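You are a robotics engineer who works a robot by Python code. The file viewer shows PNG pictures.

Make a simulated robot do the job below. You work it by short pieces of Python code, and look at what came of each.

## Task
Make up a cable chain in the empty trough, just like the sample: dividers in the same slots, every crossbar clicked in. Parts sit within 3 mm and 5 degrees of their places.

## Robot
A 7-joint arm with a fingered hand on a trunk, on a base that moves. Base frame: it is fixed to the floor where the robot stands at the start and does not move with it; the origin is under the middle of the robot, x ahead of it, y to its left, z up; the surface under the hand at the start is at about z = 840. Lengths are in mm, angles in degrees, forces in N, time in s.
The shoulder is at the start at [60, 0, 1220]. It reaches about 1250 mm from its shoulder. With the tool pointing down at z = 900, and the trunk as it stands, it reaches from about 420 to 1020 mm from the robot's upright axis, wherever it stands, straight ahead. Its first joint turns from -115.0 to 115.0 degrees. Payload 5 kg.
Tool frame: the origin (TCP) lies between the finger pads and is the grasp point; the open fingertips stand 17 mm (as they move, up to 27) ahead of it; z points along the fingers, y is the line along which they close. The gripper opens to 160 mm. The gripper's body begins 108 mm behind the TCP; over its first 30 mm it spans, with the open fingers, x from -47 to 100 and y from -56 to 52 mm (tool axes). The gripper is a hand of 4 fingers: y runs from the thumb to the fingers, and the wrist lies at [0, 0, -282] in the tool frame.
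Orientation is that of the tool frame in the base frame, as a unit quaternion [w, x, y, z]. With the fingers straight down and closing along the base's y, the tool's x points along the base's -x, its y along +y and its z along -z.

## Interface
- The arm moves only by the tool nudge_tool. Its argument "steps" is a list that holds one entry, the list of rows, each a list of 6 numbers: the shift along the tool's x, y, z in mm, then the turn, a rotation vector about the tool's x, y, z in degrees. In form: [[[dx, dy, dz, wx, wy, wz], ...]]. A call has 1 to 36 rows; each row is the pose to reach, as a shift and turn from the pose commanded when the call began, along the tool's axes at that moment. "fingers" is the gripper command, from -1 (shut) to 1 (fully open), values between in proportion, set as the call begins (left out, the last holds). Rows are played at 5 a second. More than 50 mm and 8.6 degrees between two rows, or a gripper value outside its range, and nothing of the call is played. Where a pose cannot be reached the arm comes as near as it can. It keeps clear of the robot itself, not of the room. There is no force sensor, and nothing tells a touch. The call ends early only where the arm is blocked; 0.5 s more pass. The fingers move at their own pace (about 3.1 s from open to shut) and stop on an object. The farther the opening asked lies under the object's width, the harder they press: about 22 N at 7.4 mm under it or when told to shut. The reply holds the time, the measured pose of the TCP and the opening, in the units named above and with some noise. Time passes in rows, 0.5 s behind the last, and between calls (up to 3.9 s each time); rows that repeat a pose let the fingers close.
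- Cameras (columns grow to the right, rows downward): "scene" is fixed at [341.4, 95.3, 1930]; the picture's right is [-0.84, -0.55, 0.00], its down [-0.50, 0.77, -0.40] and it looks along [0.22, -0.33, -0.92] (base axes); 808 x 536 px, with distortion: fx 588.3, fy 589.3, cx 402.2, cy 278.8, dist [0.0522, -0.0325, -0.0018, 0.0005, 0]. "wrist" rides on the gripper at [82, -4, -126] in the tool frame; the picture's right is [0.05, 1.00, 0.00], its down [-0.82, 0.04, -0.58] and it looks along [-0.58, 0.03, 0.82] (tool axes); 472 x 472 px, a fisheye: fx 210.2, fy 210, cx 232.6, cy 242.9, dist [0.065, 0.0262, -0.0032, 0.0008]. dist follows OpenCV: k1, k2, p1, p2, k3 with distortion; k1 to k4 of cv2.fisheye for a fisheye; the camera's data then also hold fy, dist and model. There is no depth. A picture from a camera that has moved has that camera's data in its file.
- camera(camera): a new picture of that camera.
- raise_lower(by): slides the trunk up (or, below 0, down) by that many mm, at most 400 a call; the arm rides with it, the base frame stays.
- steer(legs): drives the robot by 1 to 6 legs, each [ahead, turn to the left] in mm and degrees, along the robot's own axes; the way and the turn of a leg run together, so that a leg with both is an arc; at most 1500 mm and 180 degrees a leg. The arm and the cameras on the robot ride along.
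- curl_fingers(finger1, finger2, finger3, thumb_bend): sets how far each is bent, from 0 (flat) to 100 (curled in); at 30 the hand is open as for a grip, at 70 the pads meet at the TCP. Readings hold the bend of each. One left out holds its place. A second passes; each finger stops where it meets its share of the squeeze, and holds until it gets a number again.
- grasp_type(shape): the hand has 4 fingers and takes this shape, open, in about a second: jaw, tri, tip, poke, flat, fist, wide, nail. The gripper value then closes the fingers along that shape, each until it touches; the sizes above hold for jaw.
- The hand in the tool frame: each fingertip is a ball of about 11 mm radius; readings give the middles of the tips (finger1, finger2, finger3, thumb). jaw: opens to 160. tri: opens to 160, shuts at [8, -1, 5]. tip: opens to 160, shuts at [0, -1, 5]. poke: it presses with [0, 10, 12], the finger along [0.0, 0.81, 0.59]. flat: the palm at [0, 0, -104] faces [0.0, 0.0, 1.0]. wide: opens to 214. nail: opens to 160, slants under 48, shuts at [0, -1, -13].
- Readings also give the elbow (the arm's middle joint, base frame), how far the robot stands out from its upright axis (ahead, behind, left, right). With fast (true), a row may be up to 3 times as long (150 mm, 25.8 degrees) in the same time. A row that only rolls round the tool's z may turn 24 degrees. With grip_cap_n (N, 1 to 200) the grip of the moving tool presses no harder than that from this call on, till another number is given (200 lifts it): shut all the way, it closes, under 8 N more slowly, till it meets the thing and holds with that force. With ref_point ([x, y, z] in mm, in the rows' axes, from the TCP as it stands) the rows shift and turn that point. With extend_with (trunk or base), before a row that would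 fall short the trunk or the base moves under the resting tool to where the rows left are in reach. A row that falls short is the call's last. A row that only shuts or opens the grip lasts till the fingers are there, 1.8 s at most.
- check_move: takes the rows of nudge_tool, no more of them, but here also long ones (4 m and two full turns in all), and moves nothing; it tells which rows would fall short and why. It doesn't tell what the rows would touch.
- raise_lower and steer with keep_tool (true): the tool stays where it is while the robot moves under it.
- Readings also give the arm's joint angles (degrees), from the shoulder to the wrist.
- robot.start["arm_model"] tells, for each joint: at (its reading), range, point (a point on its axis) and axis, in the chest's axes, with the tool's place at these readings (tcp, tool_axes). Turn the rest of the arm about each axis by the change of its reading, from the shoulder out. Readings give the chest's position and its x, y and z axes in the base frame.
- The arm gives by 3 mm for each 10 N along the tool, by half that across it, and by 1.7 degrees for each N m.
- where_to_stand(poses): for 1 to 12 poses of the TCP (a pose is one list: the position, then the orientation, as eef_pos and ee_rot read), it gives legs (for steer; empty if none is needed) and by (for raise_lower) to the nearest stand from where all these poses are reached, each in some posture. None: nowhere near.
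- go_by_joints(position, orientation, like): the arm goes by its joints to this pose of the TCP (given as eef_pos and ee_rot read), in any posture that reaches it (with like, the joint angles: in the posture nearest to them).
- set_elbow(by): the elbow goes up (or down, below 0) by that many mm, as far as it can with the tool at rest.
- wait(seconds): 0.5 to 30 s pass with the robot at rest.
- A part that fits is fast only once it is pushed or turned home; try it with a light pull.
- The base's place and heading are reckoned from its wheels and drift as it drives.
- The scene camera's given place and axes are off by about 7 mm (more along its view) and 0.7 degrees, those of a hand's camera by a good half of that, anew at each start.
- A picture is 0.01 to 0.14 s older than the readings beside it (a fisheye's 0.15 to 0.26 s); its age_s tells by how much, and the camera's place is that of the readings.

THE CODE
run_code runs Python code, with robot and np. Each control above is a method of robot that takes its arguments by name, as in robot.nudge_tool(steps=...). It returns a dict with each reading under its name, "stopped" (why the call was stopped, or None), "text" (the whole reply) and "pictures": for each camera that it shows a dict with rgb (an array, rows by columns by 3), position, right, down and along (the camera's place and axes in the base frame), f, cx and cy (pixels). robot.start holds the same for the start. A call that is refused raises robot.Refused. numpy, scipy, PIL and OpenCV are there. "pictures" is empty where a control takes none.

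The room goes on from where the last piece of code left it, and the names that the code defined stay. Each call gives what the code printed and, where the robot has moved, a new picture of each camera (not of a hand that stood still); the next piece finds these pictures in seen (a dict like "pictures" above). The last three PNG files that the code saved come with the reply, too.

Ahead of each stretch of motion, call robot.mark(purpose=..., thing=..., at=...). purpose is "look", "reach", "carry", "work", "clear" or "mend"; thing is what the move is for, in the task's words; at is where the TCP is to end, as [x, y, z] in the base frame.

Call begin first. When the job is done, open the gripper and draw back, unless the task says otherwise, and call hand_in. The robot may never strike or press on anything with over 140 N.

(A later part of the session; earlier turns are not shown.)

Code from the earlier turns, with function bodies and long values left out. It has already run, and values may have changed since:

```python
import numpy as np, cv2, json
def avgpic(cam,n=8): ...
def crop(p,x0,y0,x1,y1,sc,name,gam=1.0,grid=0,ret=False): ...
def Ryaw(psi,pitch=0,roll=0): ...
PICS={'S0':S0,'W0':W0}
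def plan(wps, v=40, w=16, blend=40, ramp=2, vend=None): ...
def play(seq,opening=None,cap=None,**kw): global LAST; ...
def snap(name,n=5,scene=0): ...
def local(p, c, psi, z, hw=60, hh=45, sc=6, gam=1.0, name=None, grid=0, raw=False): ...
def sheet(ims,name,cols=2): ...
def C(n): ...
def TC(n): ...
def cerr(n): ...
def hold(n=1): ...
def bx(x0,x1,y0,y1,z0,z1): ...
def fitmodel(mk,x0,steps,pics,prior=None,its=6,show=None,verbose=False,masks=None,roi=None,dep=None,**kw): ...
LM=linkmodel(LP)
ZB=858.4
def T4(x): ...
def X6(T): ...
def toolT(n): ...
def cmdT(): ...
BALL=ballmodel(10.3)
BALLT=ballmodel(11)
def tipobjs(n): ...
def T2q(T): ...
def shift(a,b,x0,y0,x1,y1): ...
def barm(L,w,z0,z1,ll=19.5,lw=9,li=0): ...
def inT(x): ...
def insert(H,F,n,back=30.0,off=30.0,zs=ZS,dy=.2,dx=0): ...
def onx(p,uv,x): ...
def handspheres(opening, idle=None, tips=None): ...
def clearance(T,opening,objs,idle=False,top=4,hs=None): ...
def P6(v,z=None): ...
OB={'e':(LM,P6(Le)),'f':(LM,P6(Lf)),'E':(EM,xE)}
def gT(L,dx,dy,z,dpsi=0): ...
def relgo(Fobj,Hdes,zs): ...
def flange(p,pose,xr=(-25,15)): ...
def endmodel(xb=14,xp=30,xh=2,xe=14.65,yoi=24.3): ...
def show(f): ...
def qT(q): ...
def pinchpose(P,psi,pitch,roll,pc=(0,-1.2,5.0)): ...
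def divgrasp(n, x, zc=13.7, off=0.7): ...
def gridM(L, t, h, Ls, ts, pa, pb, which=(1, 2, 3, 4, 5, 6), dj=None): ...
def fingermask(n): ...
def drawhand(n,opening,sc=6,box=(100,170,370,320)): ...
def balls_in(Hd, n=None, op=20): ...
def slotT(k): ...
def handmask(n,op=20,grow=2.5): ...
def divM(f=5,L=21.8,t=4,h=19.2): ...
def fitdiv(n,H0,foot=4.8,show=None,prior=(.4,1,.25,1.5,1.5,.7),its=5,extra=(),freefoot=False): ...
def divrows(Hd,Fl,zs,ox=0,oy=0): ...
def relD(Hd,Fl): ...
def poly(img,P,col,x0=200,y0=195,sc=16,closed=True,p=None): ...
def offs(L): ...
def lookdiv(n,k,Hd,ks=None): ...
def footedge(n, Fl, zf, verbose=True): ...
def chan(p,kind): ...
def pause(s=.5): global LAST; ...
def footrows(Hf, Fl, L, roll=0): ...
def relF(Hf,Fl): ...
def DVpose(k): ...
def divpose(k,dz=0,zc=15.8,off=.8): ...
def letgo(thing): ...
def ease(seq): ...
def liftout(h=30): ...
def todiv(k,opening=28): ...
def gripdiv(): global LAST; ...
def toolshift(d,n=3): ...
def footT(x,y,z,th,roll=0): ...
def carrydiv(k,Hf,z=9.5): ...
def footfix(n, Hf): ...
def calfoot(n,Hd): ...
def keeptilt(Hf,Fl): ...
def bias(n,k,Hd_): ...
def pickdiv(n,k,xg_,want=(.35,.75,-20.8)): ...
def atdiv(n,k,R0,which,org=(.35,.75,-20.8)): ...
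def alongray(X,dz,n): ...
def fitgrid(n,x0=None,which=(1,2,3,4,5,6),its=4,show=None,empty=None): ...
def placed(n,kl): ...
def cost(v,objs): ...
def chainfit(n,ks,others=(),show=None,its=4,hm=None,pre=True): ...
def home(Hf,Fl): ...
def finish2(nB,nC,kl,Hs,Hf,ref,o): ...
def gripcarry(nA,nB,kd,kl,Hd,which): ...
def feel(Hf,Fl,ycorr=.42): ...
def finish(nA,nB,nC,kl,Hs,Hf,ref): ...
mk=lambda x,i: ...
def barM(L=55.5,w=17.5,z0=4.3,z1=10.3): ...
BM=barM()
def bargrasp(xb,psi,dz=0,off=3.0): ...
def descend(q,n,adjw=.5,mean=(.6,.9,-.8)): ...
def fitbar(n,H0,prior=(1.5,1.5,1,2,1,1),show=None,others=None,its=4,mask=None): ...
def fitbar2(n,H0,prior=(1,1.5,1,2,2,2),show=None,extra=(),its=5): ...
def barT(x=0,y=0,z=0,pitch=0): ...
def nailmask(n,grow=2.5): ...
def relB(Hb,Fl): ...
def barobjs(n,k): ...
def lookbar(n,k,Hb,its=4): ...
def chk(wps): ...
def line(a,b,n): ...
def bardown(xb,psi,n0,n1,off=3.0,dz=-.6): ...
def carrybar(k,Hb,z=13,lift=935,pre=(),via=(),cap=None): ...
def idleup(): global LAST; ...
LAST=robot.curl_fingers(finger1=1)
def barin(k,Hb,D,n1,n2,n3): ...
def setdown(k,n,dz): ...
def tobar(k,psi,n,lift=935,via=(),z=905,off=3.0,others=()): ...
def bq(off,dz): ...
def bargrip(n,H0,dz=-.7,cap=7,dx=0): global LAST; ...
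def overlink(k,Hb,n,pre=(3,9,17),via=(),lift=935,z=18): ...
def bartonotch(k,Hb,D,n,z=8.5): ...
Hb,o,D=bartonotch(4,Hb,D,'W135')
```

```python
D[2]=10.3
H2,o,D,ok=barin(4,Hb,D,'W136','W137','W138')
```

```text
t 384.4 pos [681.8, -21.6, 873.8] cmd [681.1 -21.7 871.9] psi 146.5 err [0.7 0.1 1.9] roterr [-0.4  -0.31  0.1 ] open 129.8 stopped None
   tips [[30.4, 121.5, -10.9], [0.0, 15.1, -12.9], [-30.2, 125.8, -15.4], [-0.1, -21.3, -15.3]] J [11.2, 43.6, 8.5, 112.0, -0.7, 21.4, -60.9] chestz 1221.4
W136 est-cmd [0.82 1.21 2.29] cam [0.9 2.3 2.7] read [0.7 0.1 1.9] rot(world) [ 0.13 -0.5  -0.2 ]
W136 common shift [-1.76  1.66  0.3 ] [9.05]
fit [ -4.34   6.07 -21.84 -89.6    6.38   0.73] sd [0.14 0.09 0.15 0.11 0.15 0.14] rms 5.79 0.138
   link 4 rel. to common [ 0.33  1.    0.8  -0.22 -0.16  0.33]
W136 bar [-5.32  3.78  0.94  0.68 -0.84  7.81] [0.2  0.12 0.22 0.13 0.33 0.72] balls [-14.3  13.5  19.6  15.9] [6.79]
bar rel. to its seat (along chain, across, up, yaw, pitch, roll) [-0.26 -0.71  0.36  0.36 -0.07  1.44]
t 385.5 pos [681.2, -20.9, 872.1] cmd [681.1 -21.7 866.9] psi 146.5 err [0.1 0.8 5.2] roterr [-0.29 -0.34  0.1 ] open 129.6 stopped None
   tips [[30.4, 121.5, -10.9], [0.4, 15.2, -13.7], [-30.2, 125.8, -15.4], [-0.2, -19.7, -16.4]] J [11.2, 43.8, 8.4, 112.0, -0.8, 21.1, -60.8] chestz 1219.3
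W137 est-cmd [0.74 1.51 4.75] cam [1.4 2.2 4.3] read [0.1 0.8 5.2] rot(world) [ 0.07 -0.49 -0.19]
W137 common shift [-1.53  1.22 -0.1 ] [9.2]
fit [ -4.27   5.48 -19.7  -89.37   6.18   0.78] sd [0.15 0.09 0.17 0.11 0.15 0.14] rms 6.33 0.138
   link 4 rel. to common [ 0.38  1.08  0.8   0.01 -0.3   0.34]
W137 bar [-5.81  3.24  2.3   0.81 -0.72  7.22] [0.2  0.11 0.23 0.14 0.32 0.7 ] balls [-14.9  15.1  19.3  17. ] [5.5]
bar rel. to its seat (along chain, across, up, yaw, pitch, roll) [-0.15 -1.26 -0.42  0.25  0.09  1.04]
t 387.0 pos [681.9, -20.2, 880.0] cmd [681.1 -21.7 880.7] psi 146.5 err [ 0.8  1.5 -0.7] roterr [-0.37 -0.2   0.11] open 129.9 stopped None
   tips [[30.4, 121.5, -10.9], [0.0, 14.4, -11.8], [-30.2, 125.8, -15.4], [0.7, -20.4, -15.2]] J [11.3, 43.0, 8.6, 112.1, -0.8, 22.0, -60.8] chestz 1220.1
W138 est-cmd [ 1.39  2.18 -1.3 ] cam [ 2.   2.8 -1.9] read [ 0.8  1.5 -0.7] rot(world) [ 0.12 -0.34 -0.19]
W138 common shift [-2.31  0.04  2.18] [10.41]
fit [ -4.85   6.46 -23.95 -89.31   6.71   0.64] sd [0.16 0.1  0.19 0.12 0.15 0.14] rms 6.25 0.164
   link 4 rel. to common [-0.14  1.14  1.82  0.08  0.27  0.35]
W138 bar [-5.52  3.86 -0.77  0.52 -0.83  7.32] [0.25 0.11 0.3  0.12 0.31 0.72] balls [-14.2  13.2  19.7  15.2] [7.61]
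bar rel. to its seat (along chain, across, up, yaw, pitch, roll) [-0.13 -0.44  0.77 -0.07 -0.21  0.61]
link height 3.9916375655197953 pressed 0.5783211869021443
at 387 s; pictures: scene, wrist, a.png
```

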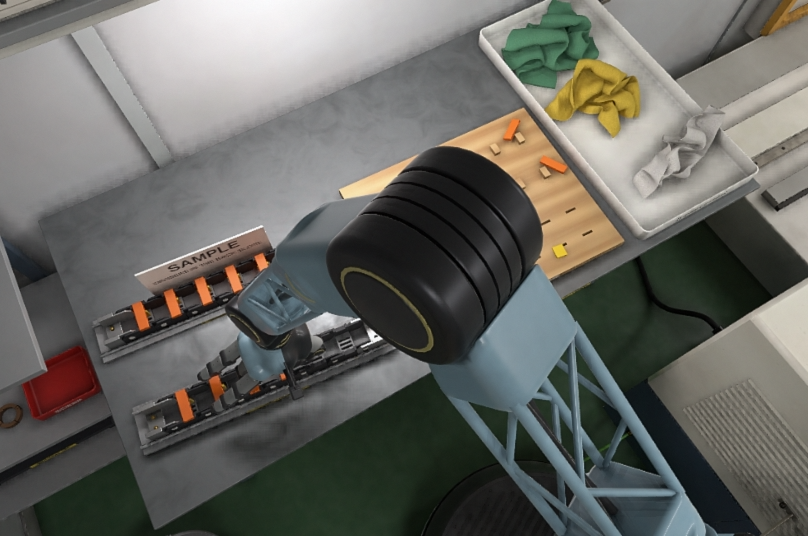

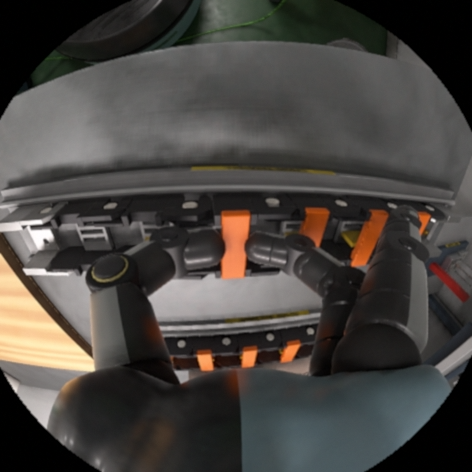

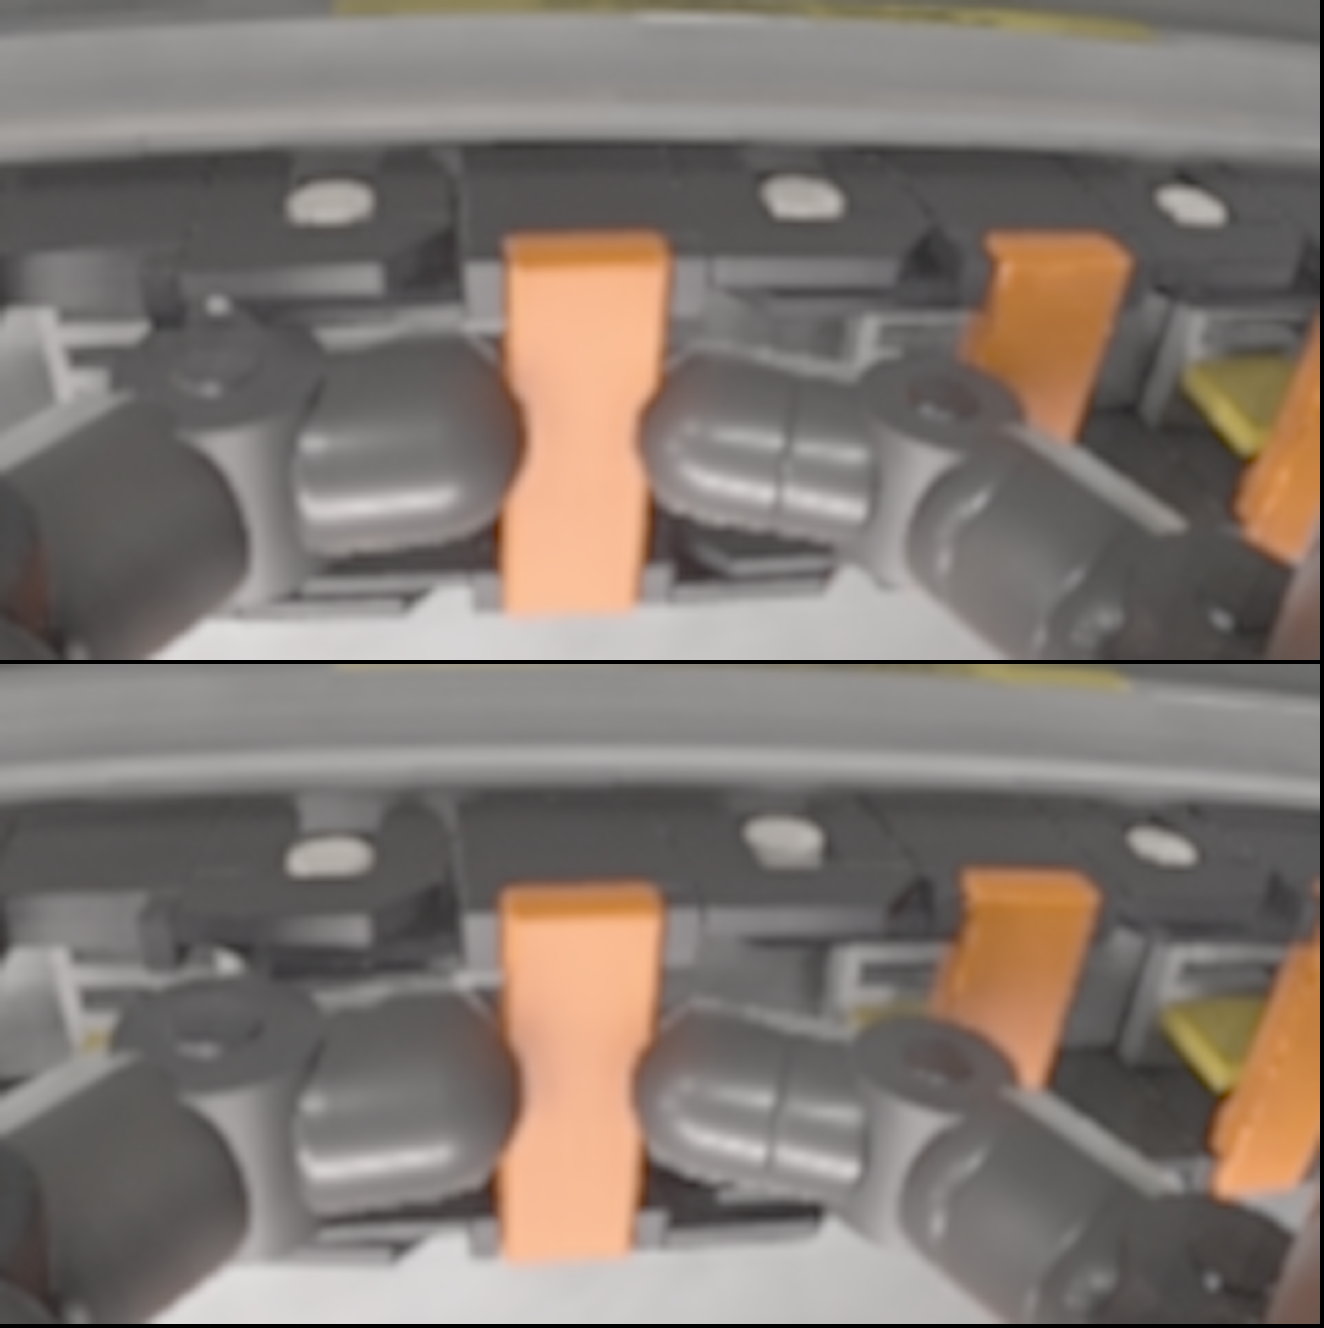

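```python
o=setdown(4,'W139',-7.3)
PICS['S139']=avgpic('scene',12); local(C('S139'),(366,-515),53.7,ZB+4,45,35,9,gam=.8,grid=10,name='b.png')
```

```text
t 388.1 pos [682.4, -21.2, 874.4] cmd [681.1 -21.7 873.4] psi 146.5 err [1.3 0.5 1. ] roterr [-0.37 -0.2   0.11] open 129.9 stopped None
   tips [[30.4, 121.5, -10.9], [-0.2, 14.1, -12.1], [-30.2, 125.8, -15.4], [0.7, -20.4, -15.2]] J [11.3, 43.5, 8.6, 112.0, -0.9, 21.5, -60.7] chestz 1220.2
t 390.7 pos [682.0, -21.0, 906.2] cmd [681.1 -21.7 905.4] psi 146.5 err [0.9 0.7 0.8] roterr [-0.26 -0.23  0.11] open 28.4 stopped None
   tips [[29.3, 125.5, -15.4], [0.7, 24.9, -11.8], [-30.6, 116.1, -7.7], [0.0, -26.7, -14.1]] J [11.7, 40.3, 9.1, 112.6, -0.8, 24.1, -60.6] chestz 1220.1
[1.0, 68.0, 8.0, 54.0]
W139 est-cmd [0.63 1.18 0.72] cam [0.4 1.6 0.6] read [0.9 0.7 0.8] rot(world) [ 0.04 -0.33 -0.15]
W139 common shift [-3.24  1.53  1.04] [10.62]
fit [ -6.06   8.72 -52.42 -89.46   6.36   0.31] sd [0.18 0.1  0.28 0.13 0.17 0.16] rms 9.5 0.224
   link 4 rel. to common [ 0.85  0.8   1.3  -0.03 -0.02 -0.  ]
fit [ -6.11  68.71 -44.91 -89.34   6.6    0.54] sd [0.15 0.14 0.27 0.12 0.14 0.14] rms 5.84 0.147
   link 5 rel. to common [ 0.44  0.99  2.1  -0.02  0.23  0.22]
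fit [ -6.21   6.19 -28.65   0.79  -1.09   6.87] sd [0.4  0.13 0.61 0.18 0.49 0.79] rms 7.41 0.199
bar rel. to its seat (along chain, across, up, yaw, pitch, roll) [-0.12 -0.04  1.35  0.36 -0.74  0.52]
at 391 s; pictures: scene, wrist, a.png, b.png
```

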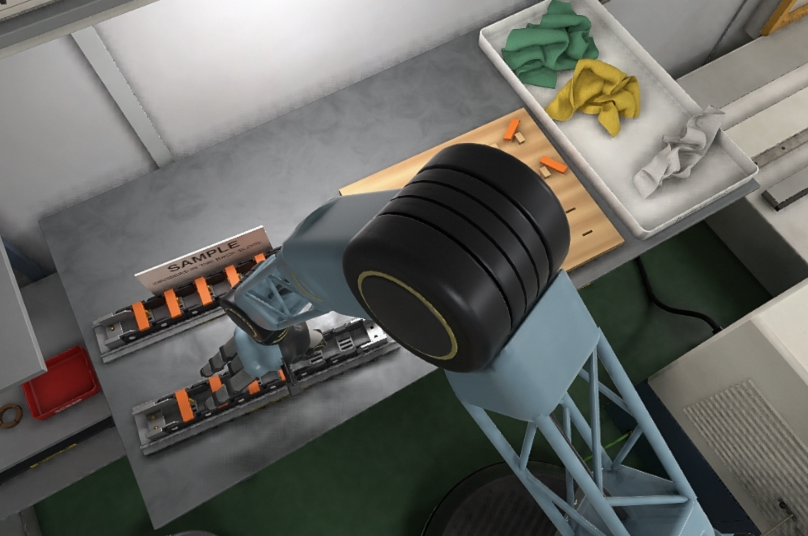

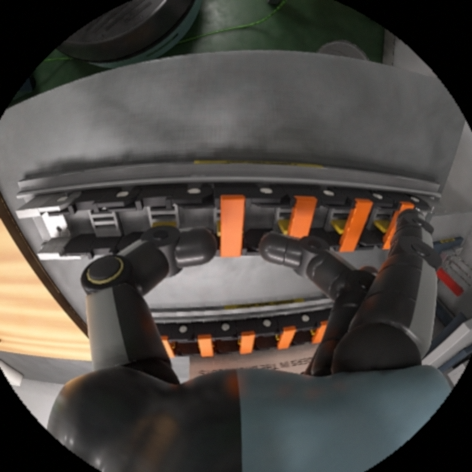

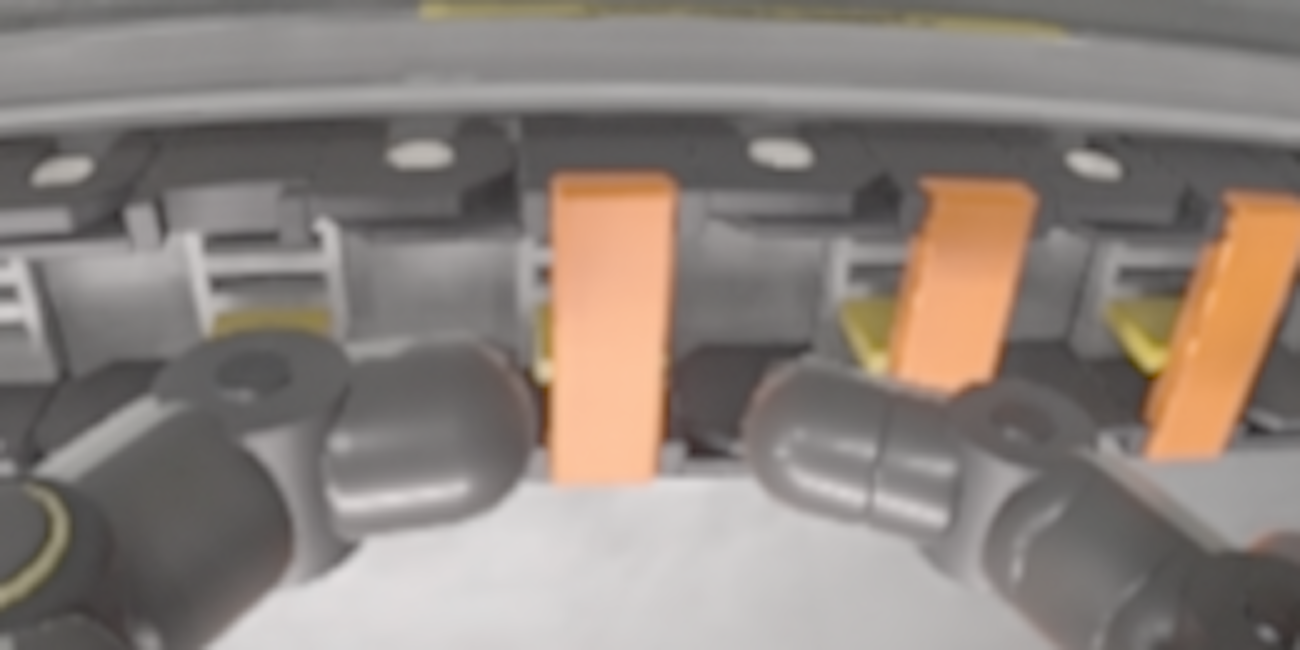

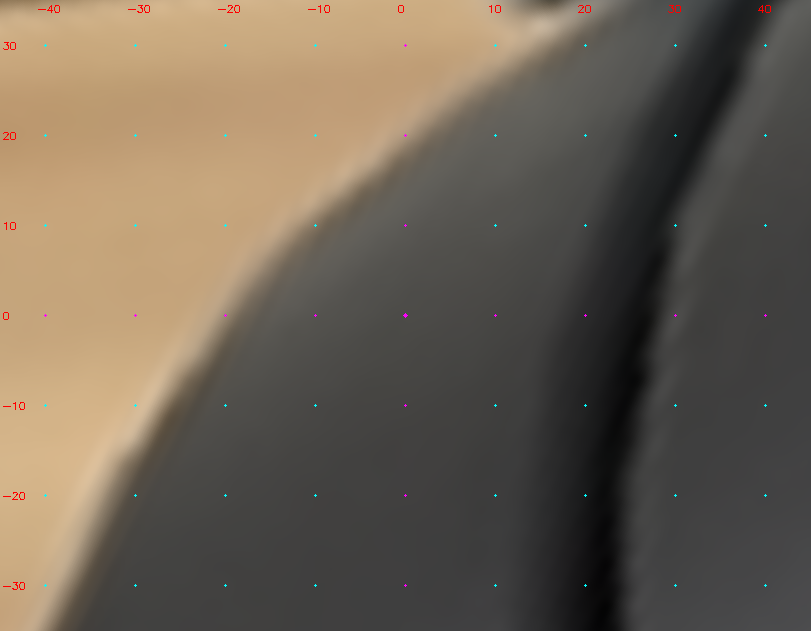

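```python
PM=[bx(-10.9,10.9,-12.2,12.2,0,4)]
def flatgrasp(xd,psi,dz=0,off=0,roll=-5):
    a=np.radians(psi); P=np.r_[xd[:2],ZB+dz]+off*np.array([np.cos(a),np.sin(a),0])
    return pinchpose(P,psi,0,roll,pc=(0,-1.3,0.4))
xd=np.array([366.5,-518.5,ZB,53.7,0,0]); q=flatgrasp(xd,143.7,0,1.5)
robot.mark(purpose='mend',thing='divider',at=[round(float(v),1) for v in q[:3]])
h=q.copy(); h[2]=893; h[:3]-=[.5,1.2,0]; p=hold()[0]; a=p+(h-p)*.1; a[2]=925; b=h+(p-h)*.08; b[2]=920
play(ease(plan([a,b,h],blend=[40,30],ramp=3)))
n='W140'; snap(n,10); cerr(n); sh=[]
mk=lambda x,i:[([bx(-x[3]/2,x[3]/2,-x[4]/2,x[4]/2,0,4)],np.r_[x[0],x[1],ZB,x[2],0,0])]
x,sd,rms=fitmodel(mk,[xd[0],xd[1],53.7,21.8,24.4],[.4,.4,1,.5,.5],[C(n)],prior=[4,4,5,2,2],its=8,show=sh,masks=[nailmask(n)],sig=.75); print(x.round(2),sd.round(2),rms)
sheet(sh,'a.png',1); local(C(n),x[:2],x[2],ZB+4,30,25,16,gam=.9,grid=5,name='b.png')
```

```text
t 395.0 pos [366.5, -517.0, 893.4] cmd [ 365.5 -517.8  893. ] psi 143.7 err [1.  0.8 0.4] roterr [ 0.03 -0.06 -0.01] open 28.4 stopped None
   tips [[29.3, 125.5, -15.4], [0.7, 24.9, -11.8], [-29.9, 124.2, -14.5], [0.0, -26.7, -14.1]] J [71.3, 42.3, 12.3, 111.5, -7.7, 29.3, -108.9] chestz 1220.3
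W140 est-cmd [1.21 1.31 0.23] cam [1.5 1.8 0.1] read [1.  0.8 0.4] rot(world) [-0.08 -0.01 -0.05]
[ 368.27 -518.28   53.95   21.86   24.26] [0.14 0.13 0.34 0.21 0.31] [9.44]
at 395 s; pictures: scene, wrist, a.png, b.png
```

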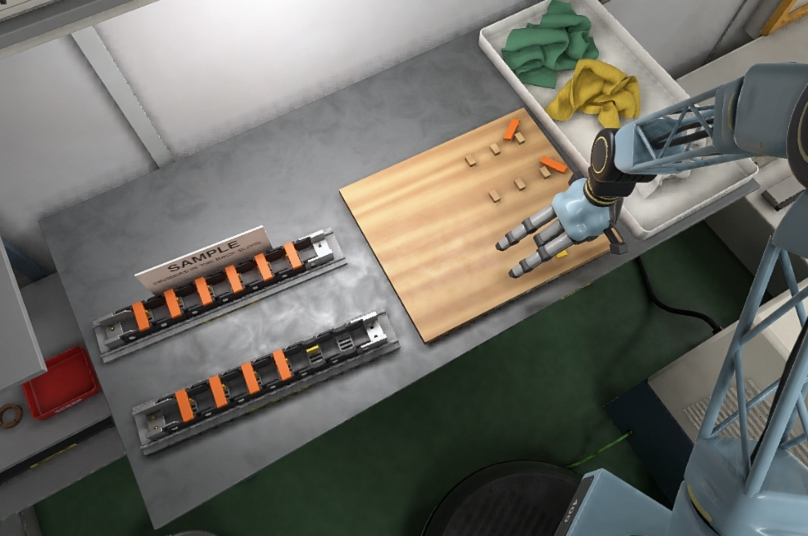

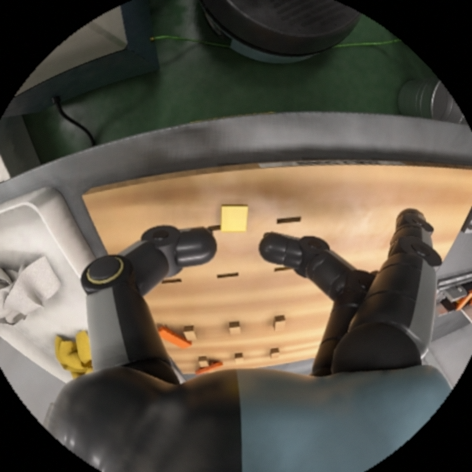

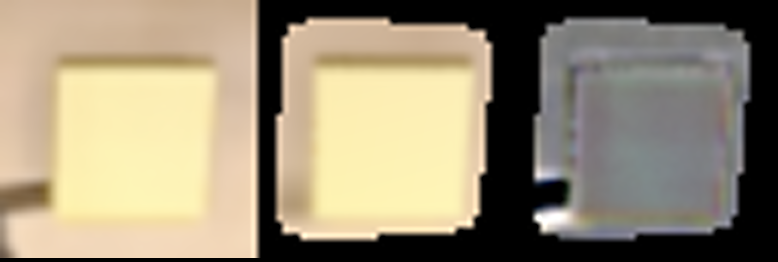

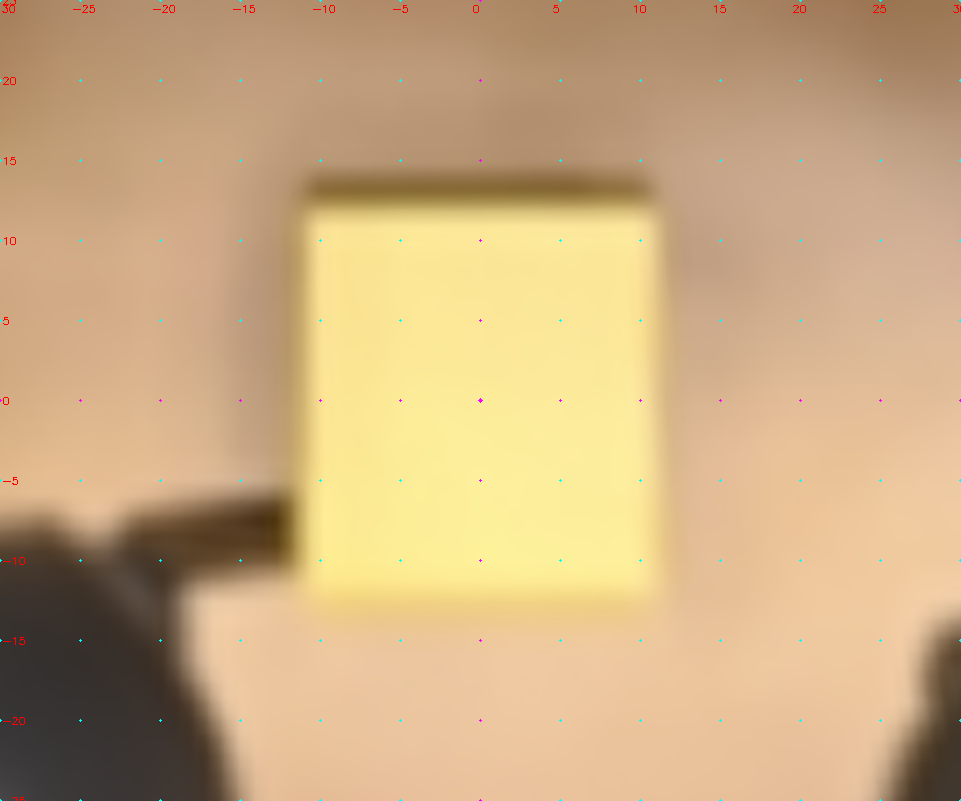

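```python
xd=np.array([x[0],x[1],ZB,x[2],0,0]); PM=[bx(-10.93,10.93,-12.13,12.13,0,4)]
def fitflat(n,H0,prior=(1.5,1.5,.7,3,1,1),show=None,extra=(),its=6):
    tb=tipobjs(n); b0=np.r_[tb[0][1][1:3],tb[1][1][1:3]]
    mk=lambda x,i:[(PM,x[:6]),(BALL,np.r_[0,x[6:8],0,0,0]),(BALLT,np.r_[0,x[8:10],0,0,0])]+list(extra)
    x,sd,rms=fitmodel(mk,np.r_[H0,b0],[.4,.3,.6,1,1.5,1.5,.3,.5,.3,.5],[TC(n)],prior=list(prior)+[1,1.5,1,1.5],its=its,show=show,sig=.75,roi=lambda x,i:[(PM,x[:6])])
    print(n,'plate',x[:6].round(2),sd[:6].round(2),'balls',x[6:10].round(1),rms); return x[:6]
q=flatgrasp(xd,xd[3]+90,-1.1,1.5); q[:3]+=.8*Ryaw(q[3])[:,1]
descend(q,'W140'); n='W141'; snap(n,8); cerr(n); sh=[]
H0=X6(np.linalg.inv(toolT(n))@T4(xd)); print(H0.round(2)); H=fitflat(n,H0,show=sh); crop(C(n),190,200,300,290,11,'a.png',gam=.8)
```

```text
t 396.6 pos [367.5, -517.4, 857.8] cmd [ 367.4 -516.8  858.1] psi 143.9 err [ 0.1 -0.6 -0.3] roterr [ 0.39 -0.08  0.23] open 28.5 stopped None
   tips [[29.3, 125.5, -15.4], [0.7, 24.9, -11.8], [-29.9, 124.2, -14.5], [0.5, -25.8, -14.0]] J [70.3, 45.7, 11.3, 111.0, -8.6, 26.2, -108.1] chestz 1220.4
W141 est-cmd [ 0.14  0.27 -0.38] cam [ 0.1  1.1 -0.5] read [ 0.1 -0.6 -0.3] rot(world) [-0.29  0.07 -0.31]
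[ -1.64   0.87   0.76 -89.69   4.72   0.14]
W141 plate [ -1.28   1.09  -0.1  -90.01   5.44  -0.07] [0.31 0.1  0.44 0.37 0.61 0.62] balls [-24.9  11.8  25.2  15.3] [5.67]
at 397 s; pictures: scene, wrist, a.png
```

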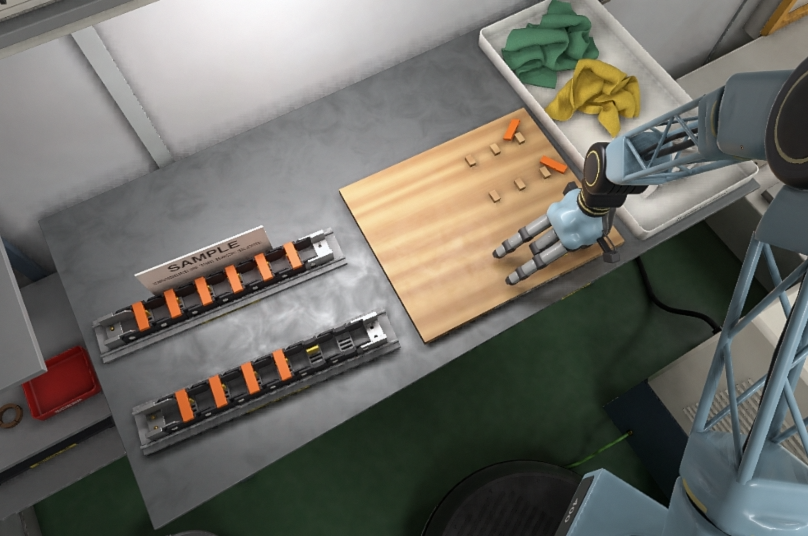

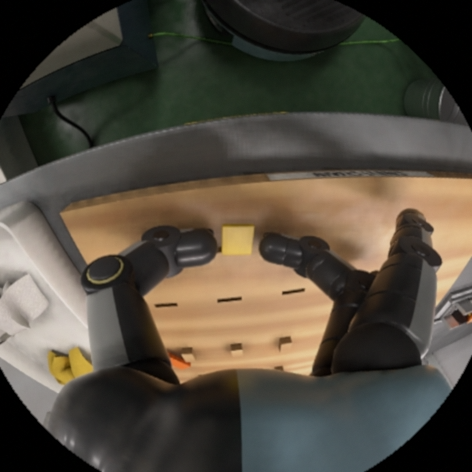

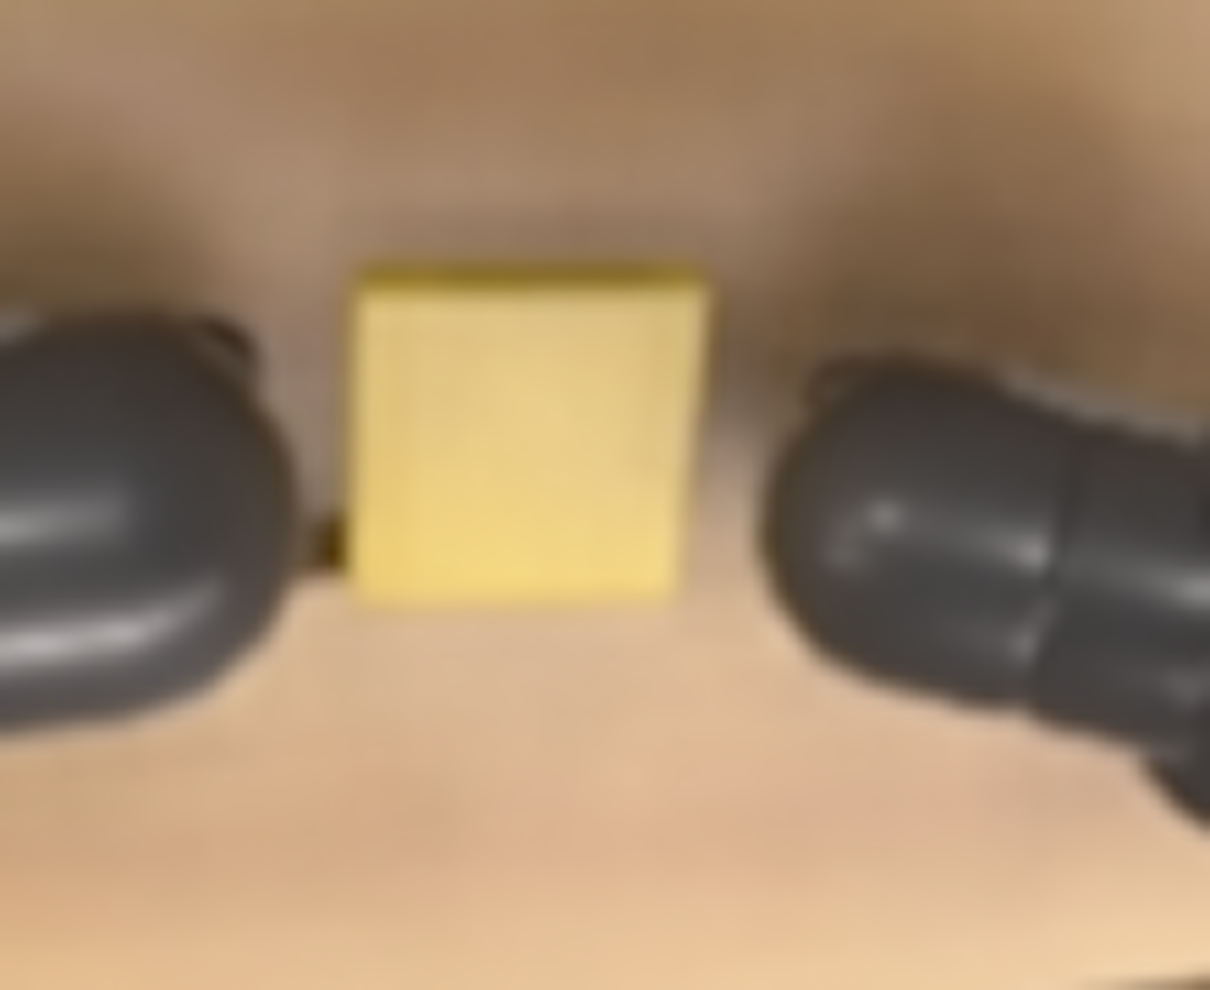

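```python
q=hold()[0].copy(); q[5]=-3.2; q[2]-=.45
play([q,q],opening=0,cap=5); print(LAST['bend'])
LAST=robot.curl_fingers(finger1=0,finger3=0); print(LAST['bend'],LAST['fingertips'])
n='W142'; snap(n,8); cerr(n); H=fitflat(n,np.array([-1.3,2.5,0,-90,3.4,0]),prior=(1.5,2,1,3,2,2)); crop(C(n),190,200,300,290,11,'a.png',gam=.8)
```

```text
t 397.5 pos [367.0, -516.5, 857.9] cmd [ 367.4 -516.8  857.6] psi 143.9 err [-0.4  0.3  0.3] roterr [ 0.12 -0.2  -0.06] open 15.7 stopped None
   tips [[29.3, 125.5, -15.4], [0.3, 14.9, -11.5], [-29.9, 124.2, -14.5], [-0.1, -21.7, -14.1]] J [68.3, 45.3, 9.7, 111.5, -9.5, 25.1, -106.7] chestz 1220.3
[1.0, 72.0, 2.0, 56.0]
[0.0, 72.0, 1.0, 55.0] [[29.6, 126.0, -15.9], [0.3, 14.9, -11.5], [-30.9, 125.2, -16.7], [-0.1, -21.7, -14.1]]
W142 est-cmd [ 0.81  1.2  -0.41] cam [ 1.7  1.7 -0.9] read [-0.1  0.7  0.1] rot(world) [-0.2  -0.05 -0.03]
W142 plate [ -1.84   2.85  -0.8  -89.33   3.24  -0.42] [0.41 0.17 0.57 0.89 1.36 1.08] balls [-15.7  11.6  21.2  15.2] [9.49]
at 398 s; pictures: scene, wrist, a.png
```

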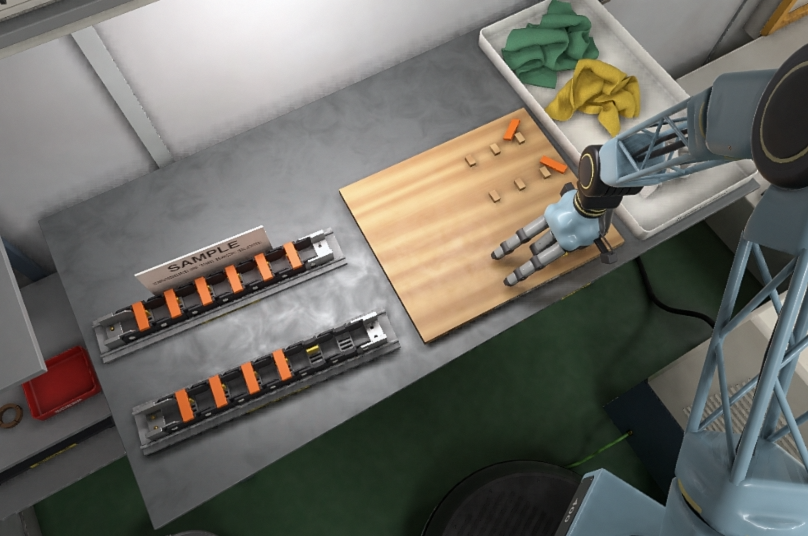

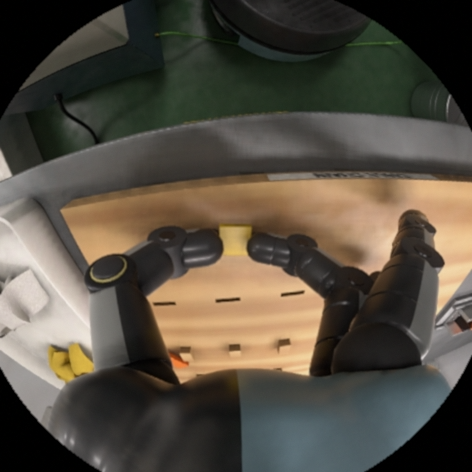

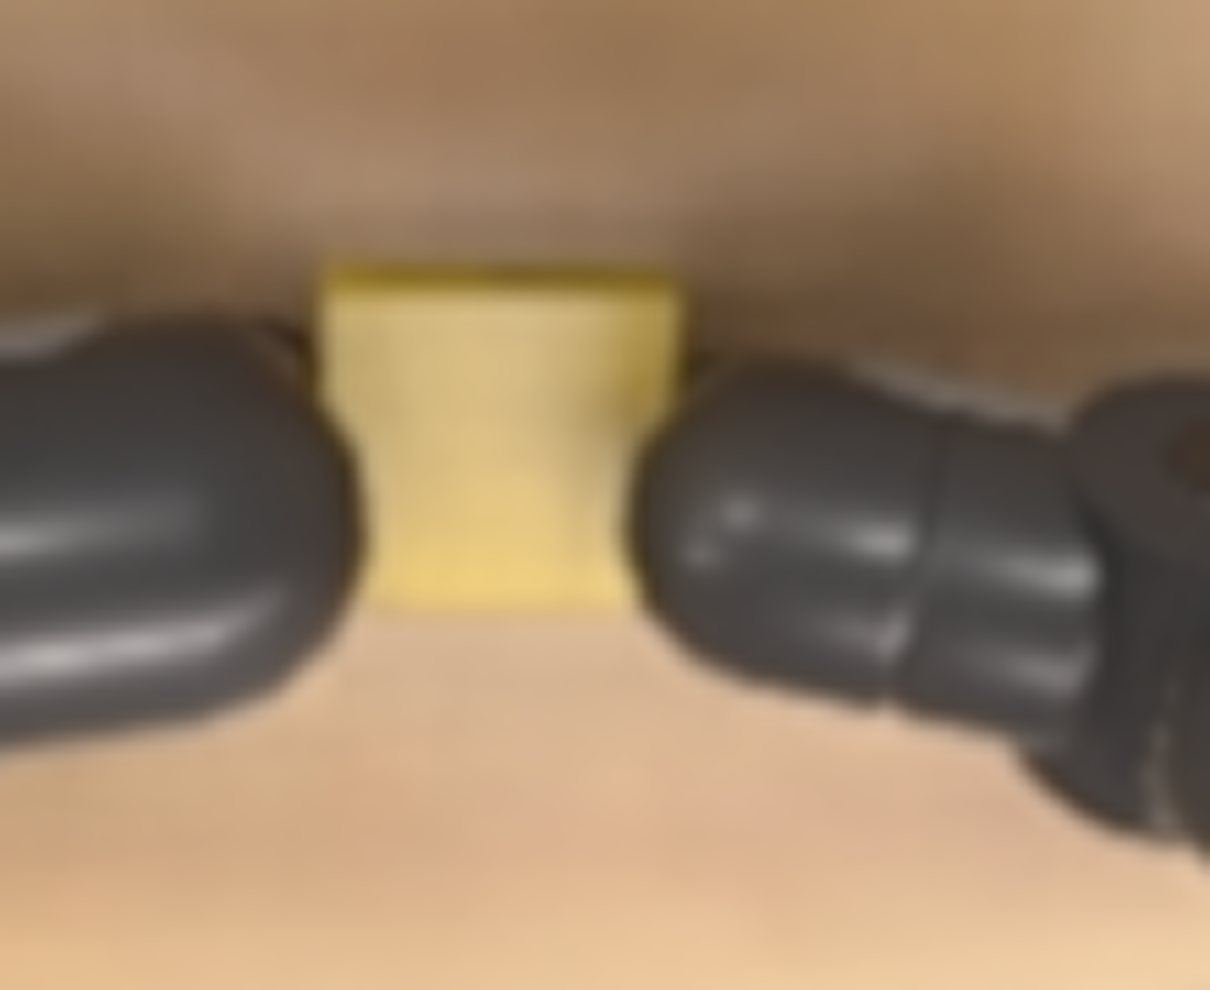

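```python
play(offs([(0,0,z) for z in (2,5.5,8,8,8)])); n='W143'; snap(n,8); cerr(n); H=fitflat(n,H,prior=(1.5,2,1.5,3,3,3)); crop(C(n),190,200,300,290,11,'a.png',gam=.8)
print(shift(PICS['W142'],PICS[n],217,222,254,231))
```

```text
t 399.7 pos [367.0, -515.6, 864.8] cmd [ 367.4 -516.8  865.6] psi 143.9 err [-0.4  1.2 -0.8] roterr [-0.14  0.12 -0.01] open 136.7 stopped None
   tips [[29.6, 126.0, -15.9], [0.3, 14.9, -11.5], [-30.9, 125.2, -16.7], [-0.1, -21.7, -14.1]] J [68.6, 44.6, 10.0, 111.7, -9.3, 25.7, -106.8] chestz 1220.3
W143 est-cmd [ 0.28  1.49 -1.28] cam [ 0.9  1.7 -1.7] read [-0.4  1.2 -0.8] rot(world) [ 0.07 -0.04 -0.05]
W143 plate [ -2.47   3.24  -2.23 -90.46   1.6    0.01] [0.44 0.22 0.63 0.94 1.48 1.2 ] balls [-15.5  11.9  21.5  14.7] [9.38]
[-0.24 -0.65]
at 400 s; pictures: scene, wrist, a.png
```

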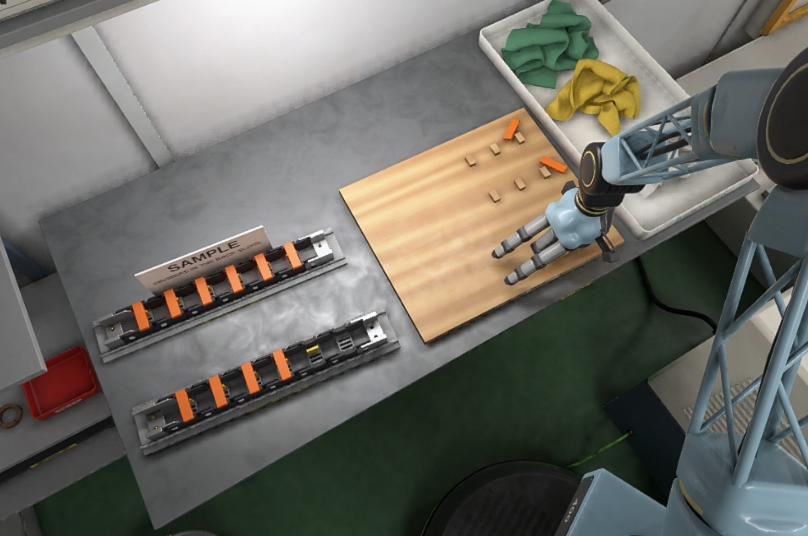

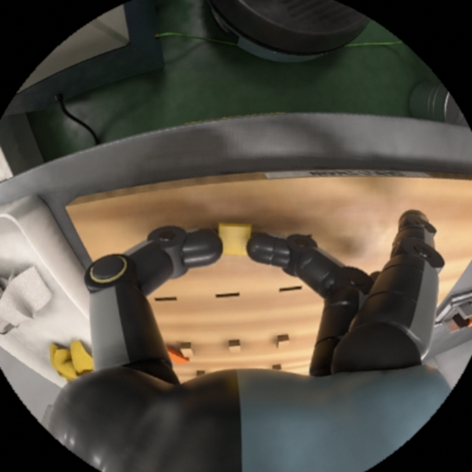

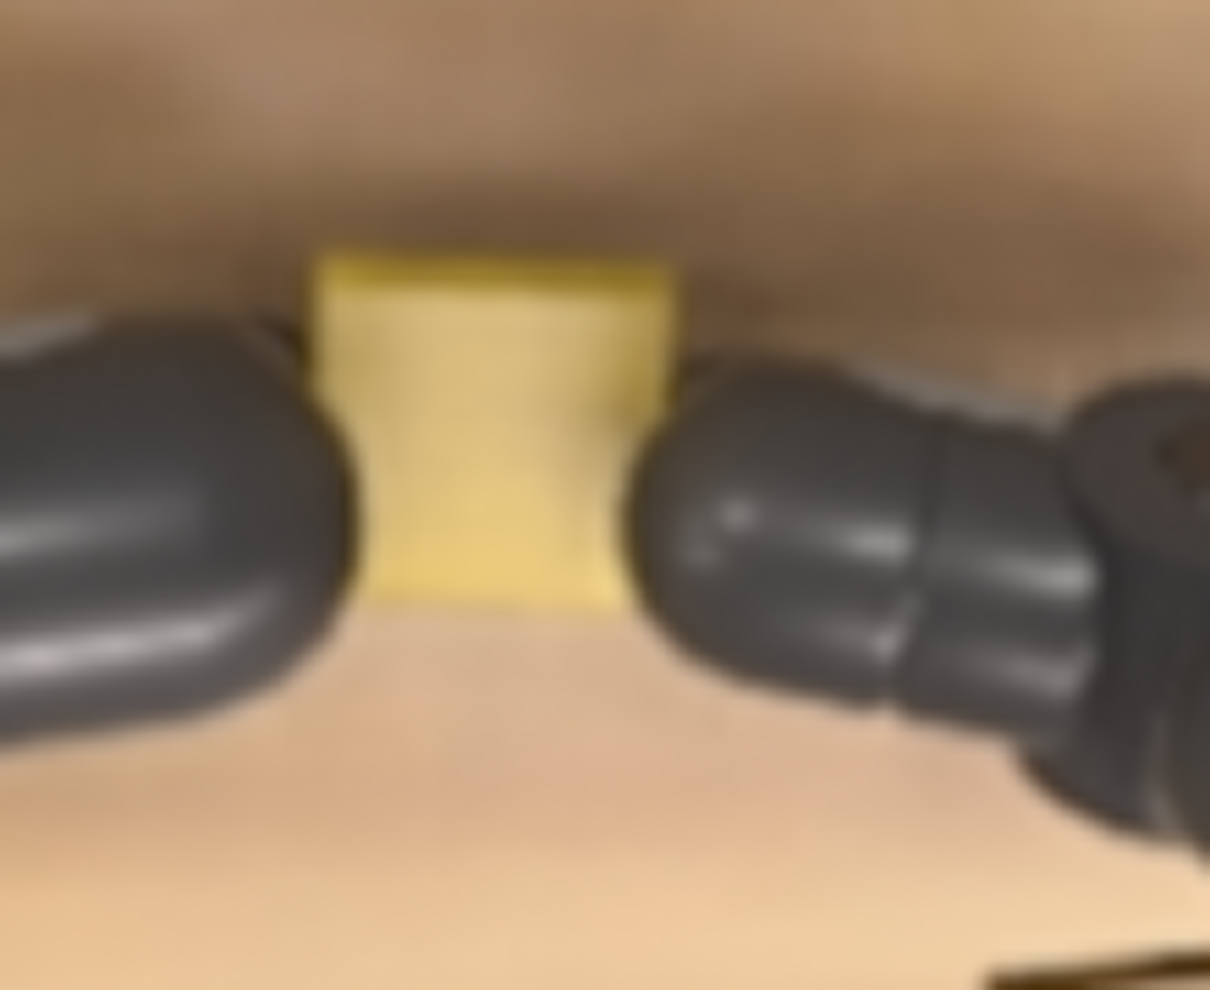

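```python
Hp=np.array([-1.8,3.2,-1.4,-90.4,1.8,0]); U=np.array([np.cos(np.radians(150.8)),np.sin(np.radians(150.8)),0])
blk=np.array([538.4,-557.4,ZB,60.8,0,0]); print(OB['blk1'][0][0]['V'].min(0),OB['blk1'][0][0]['V'].max(0))
Pt=np.r_[blk[:3]+U*(11+12.13+6)+[0,0,6.5],60.8,0,0]
q=T2q(T4(Pt)@np.linalg.inv(T4(Hp))); q[4]=0; q[5]=-3.2; q[:3]-=[.5,1.3,-.8]; print(q)
robot.mark(purpose='mend',thing='divider',at=[round(float(v),1) for v in q[:3]-U*4-[0,0,6.5]])
m=(hold()[0]+q)/2; m[2]=871
play(ease(plan([m,q],v=22,blend=80,ramp=4))); n='W144'; snap(n,10); cerr(n); H=fitflat(n,Hp,prior=(1,1,1,2,2,2)); crop(C(n),190,200,300,310,10,'a.png',gam=.8)
```

```text
[ -6.5 -11.    0. ] [ 6.5 11.   8.5]
[ 512.41381867 -540.85706985  867.19942645  151.19980263    0.           -3.2       ]
t 402.6 pos [513.0, -539.9, 866.8] cmd [ 512.4 -540.9  867.2] psi 151.2 err [ 0.6  1.  -0.4] roterr [0.03 0.1  0.16] open 136.7 stopped None
   tips [[29.6, 126.0, -15.9], [0.3, 14.9, -11.5], [-30.9, 125.2, -16.7], [-0.1, -21.7, -14.1]] J [59.6, 51.4, 11.9, 94.7, -10.8, 36.3, -104.2] chestz 1220.3
W144 est-cmd [ 0.6   0.77 -0.38] cam [ 0.6  0.6 -0.4] read [ 0.6  1.  -0.4] rot(world) [-0.01  0.04 -0.28]
W144 plate [ -2.2    3.32  -0.67 -91.15   2.33  -2.06] [0.44 0.22 0.64 0.96 1.48 0.92] balls [-15.3  11.5  21.6  14.4] [8.13]
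at 403 s; pictures: scene, wrist, a.png
```

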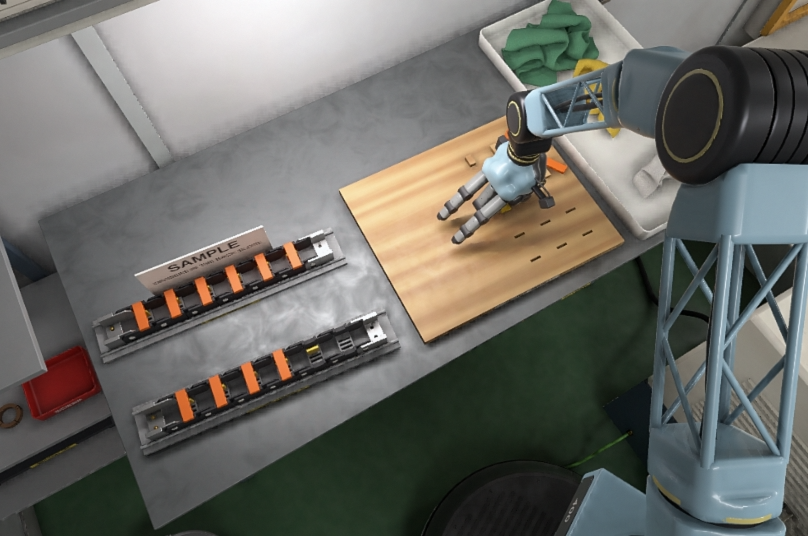

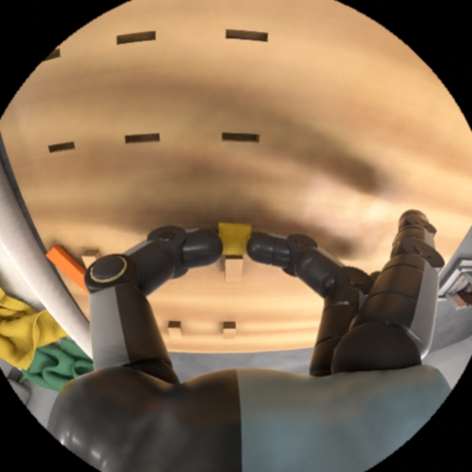

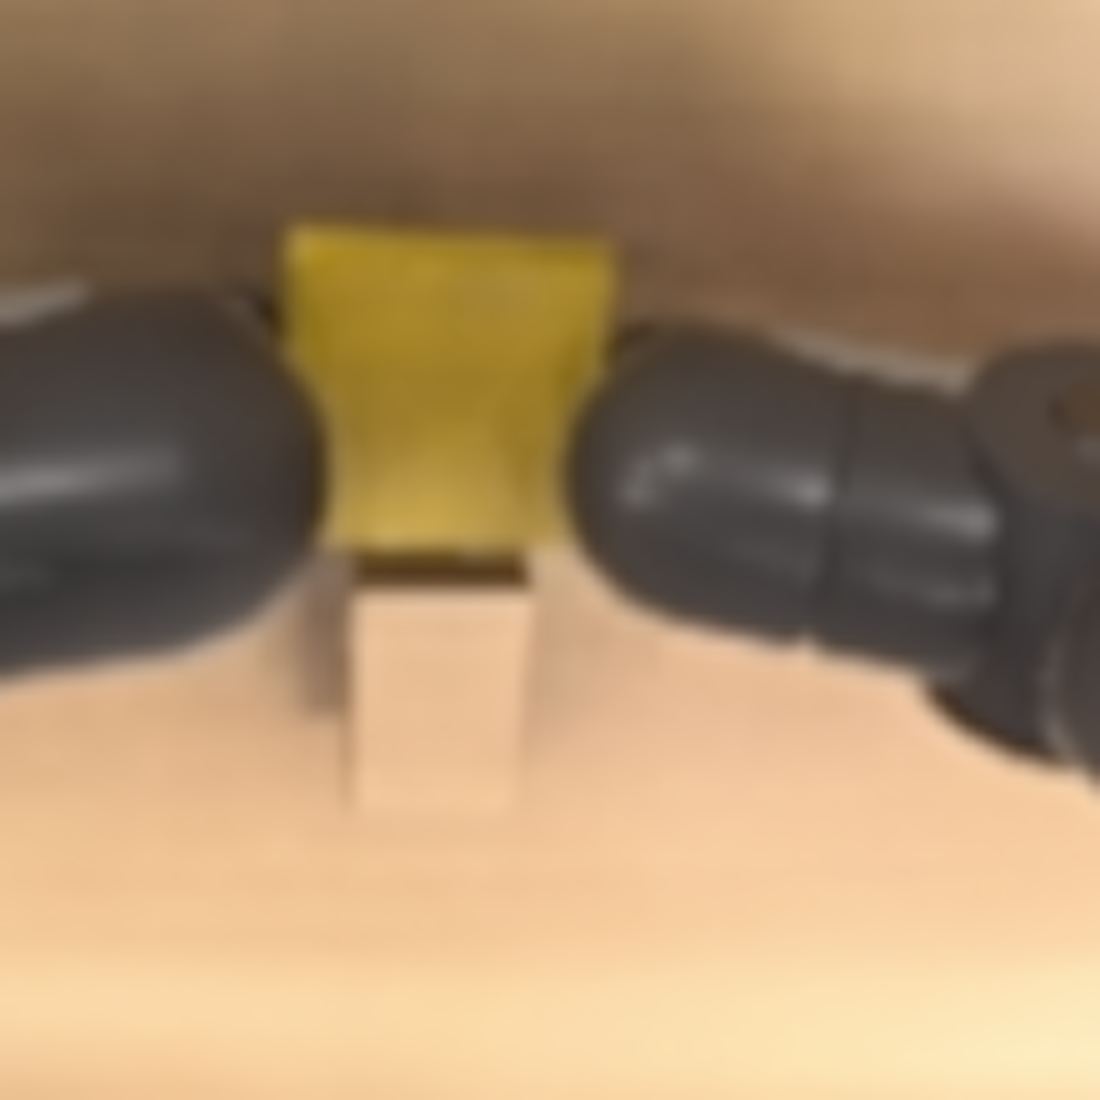

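```python
n='W144'; Pw=X6(toolT(n)@T4(H)); print('plate world',Pw.round(2)); sh=[]
mk=lambda x,i:[([bx(-x[3]/2,x[3]/2,-x[4]/2,x[4]/2,0,x[5])],np.r_[x[0],x[1],ZB,x[2],0,0])]+([(PM,Pw)] if i==0 else [])
x,sd,rms=fitmodel(mk,[538.4,-557.4,60.8,13,22,8.5],[.4,.4,1,.5,.5,.5],[C(n),C('W99'),C('W132'),C('W140')],prior=[4,4,1,2,2,1],its=6,show=sh,masks=[nailmask(n),handmask('W99'),nailmask('W132'),nailmask('W140')],sig=.75,roi=lambda x,i:mk(x,i)[:1]); print(x.round(2),sd.round(2),rms)
sheet(sh,'a.png',1); local(C(n),blk[:2],60.8,ZB+8.5,30,40,12,gam=.9,grid=5,name='b.png')
```

```text
plate world [ 513.34 -544.03  865.96   59.77   -0.84   -1.96]
[ 540.61 -556.83   61.91   14.08   22.31    8.29] [0.26 0.17 0.43 0.15 0.51 0.15] [ 5.91 16.6   7.63  6.84]
at 403 s; pictures: a.png, b.png
```

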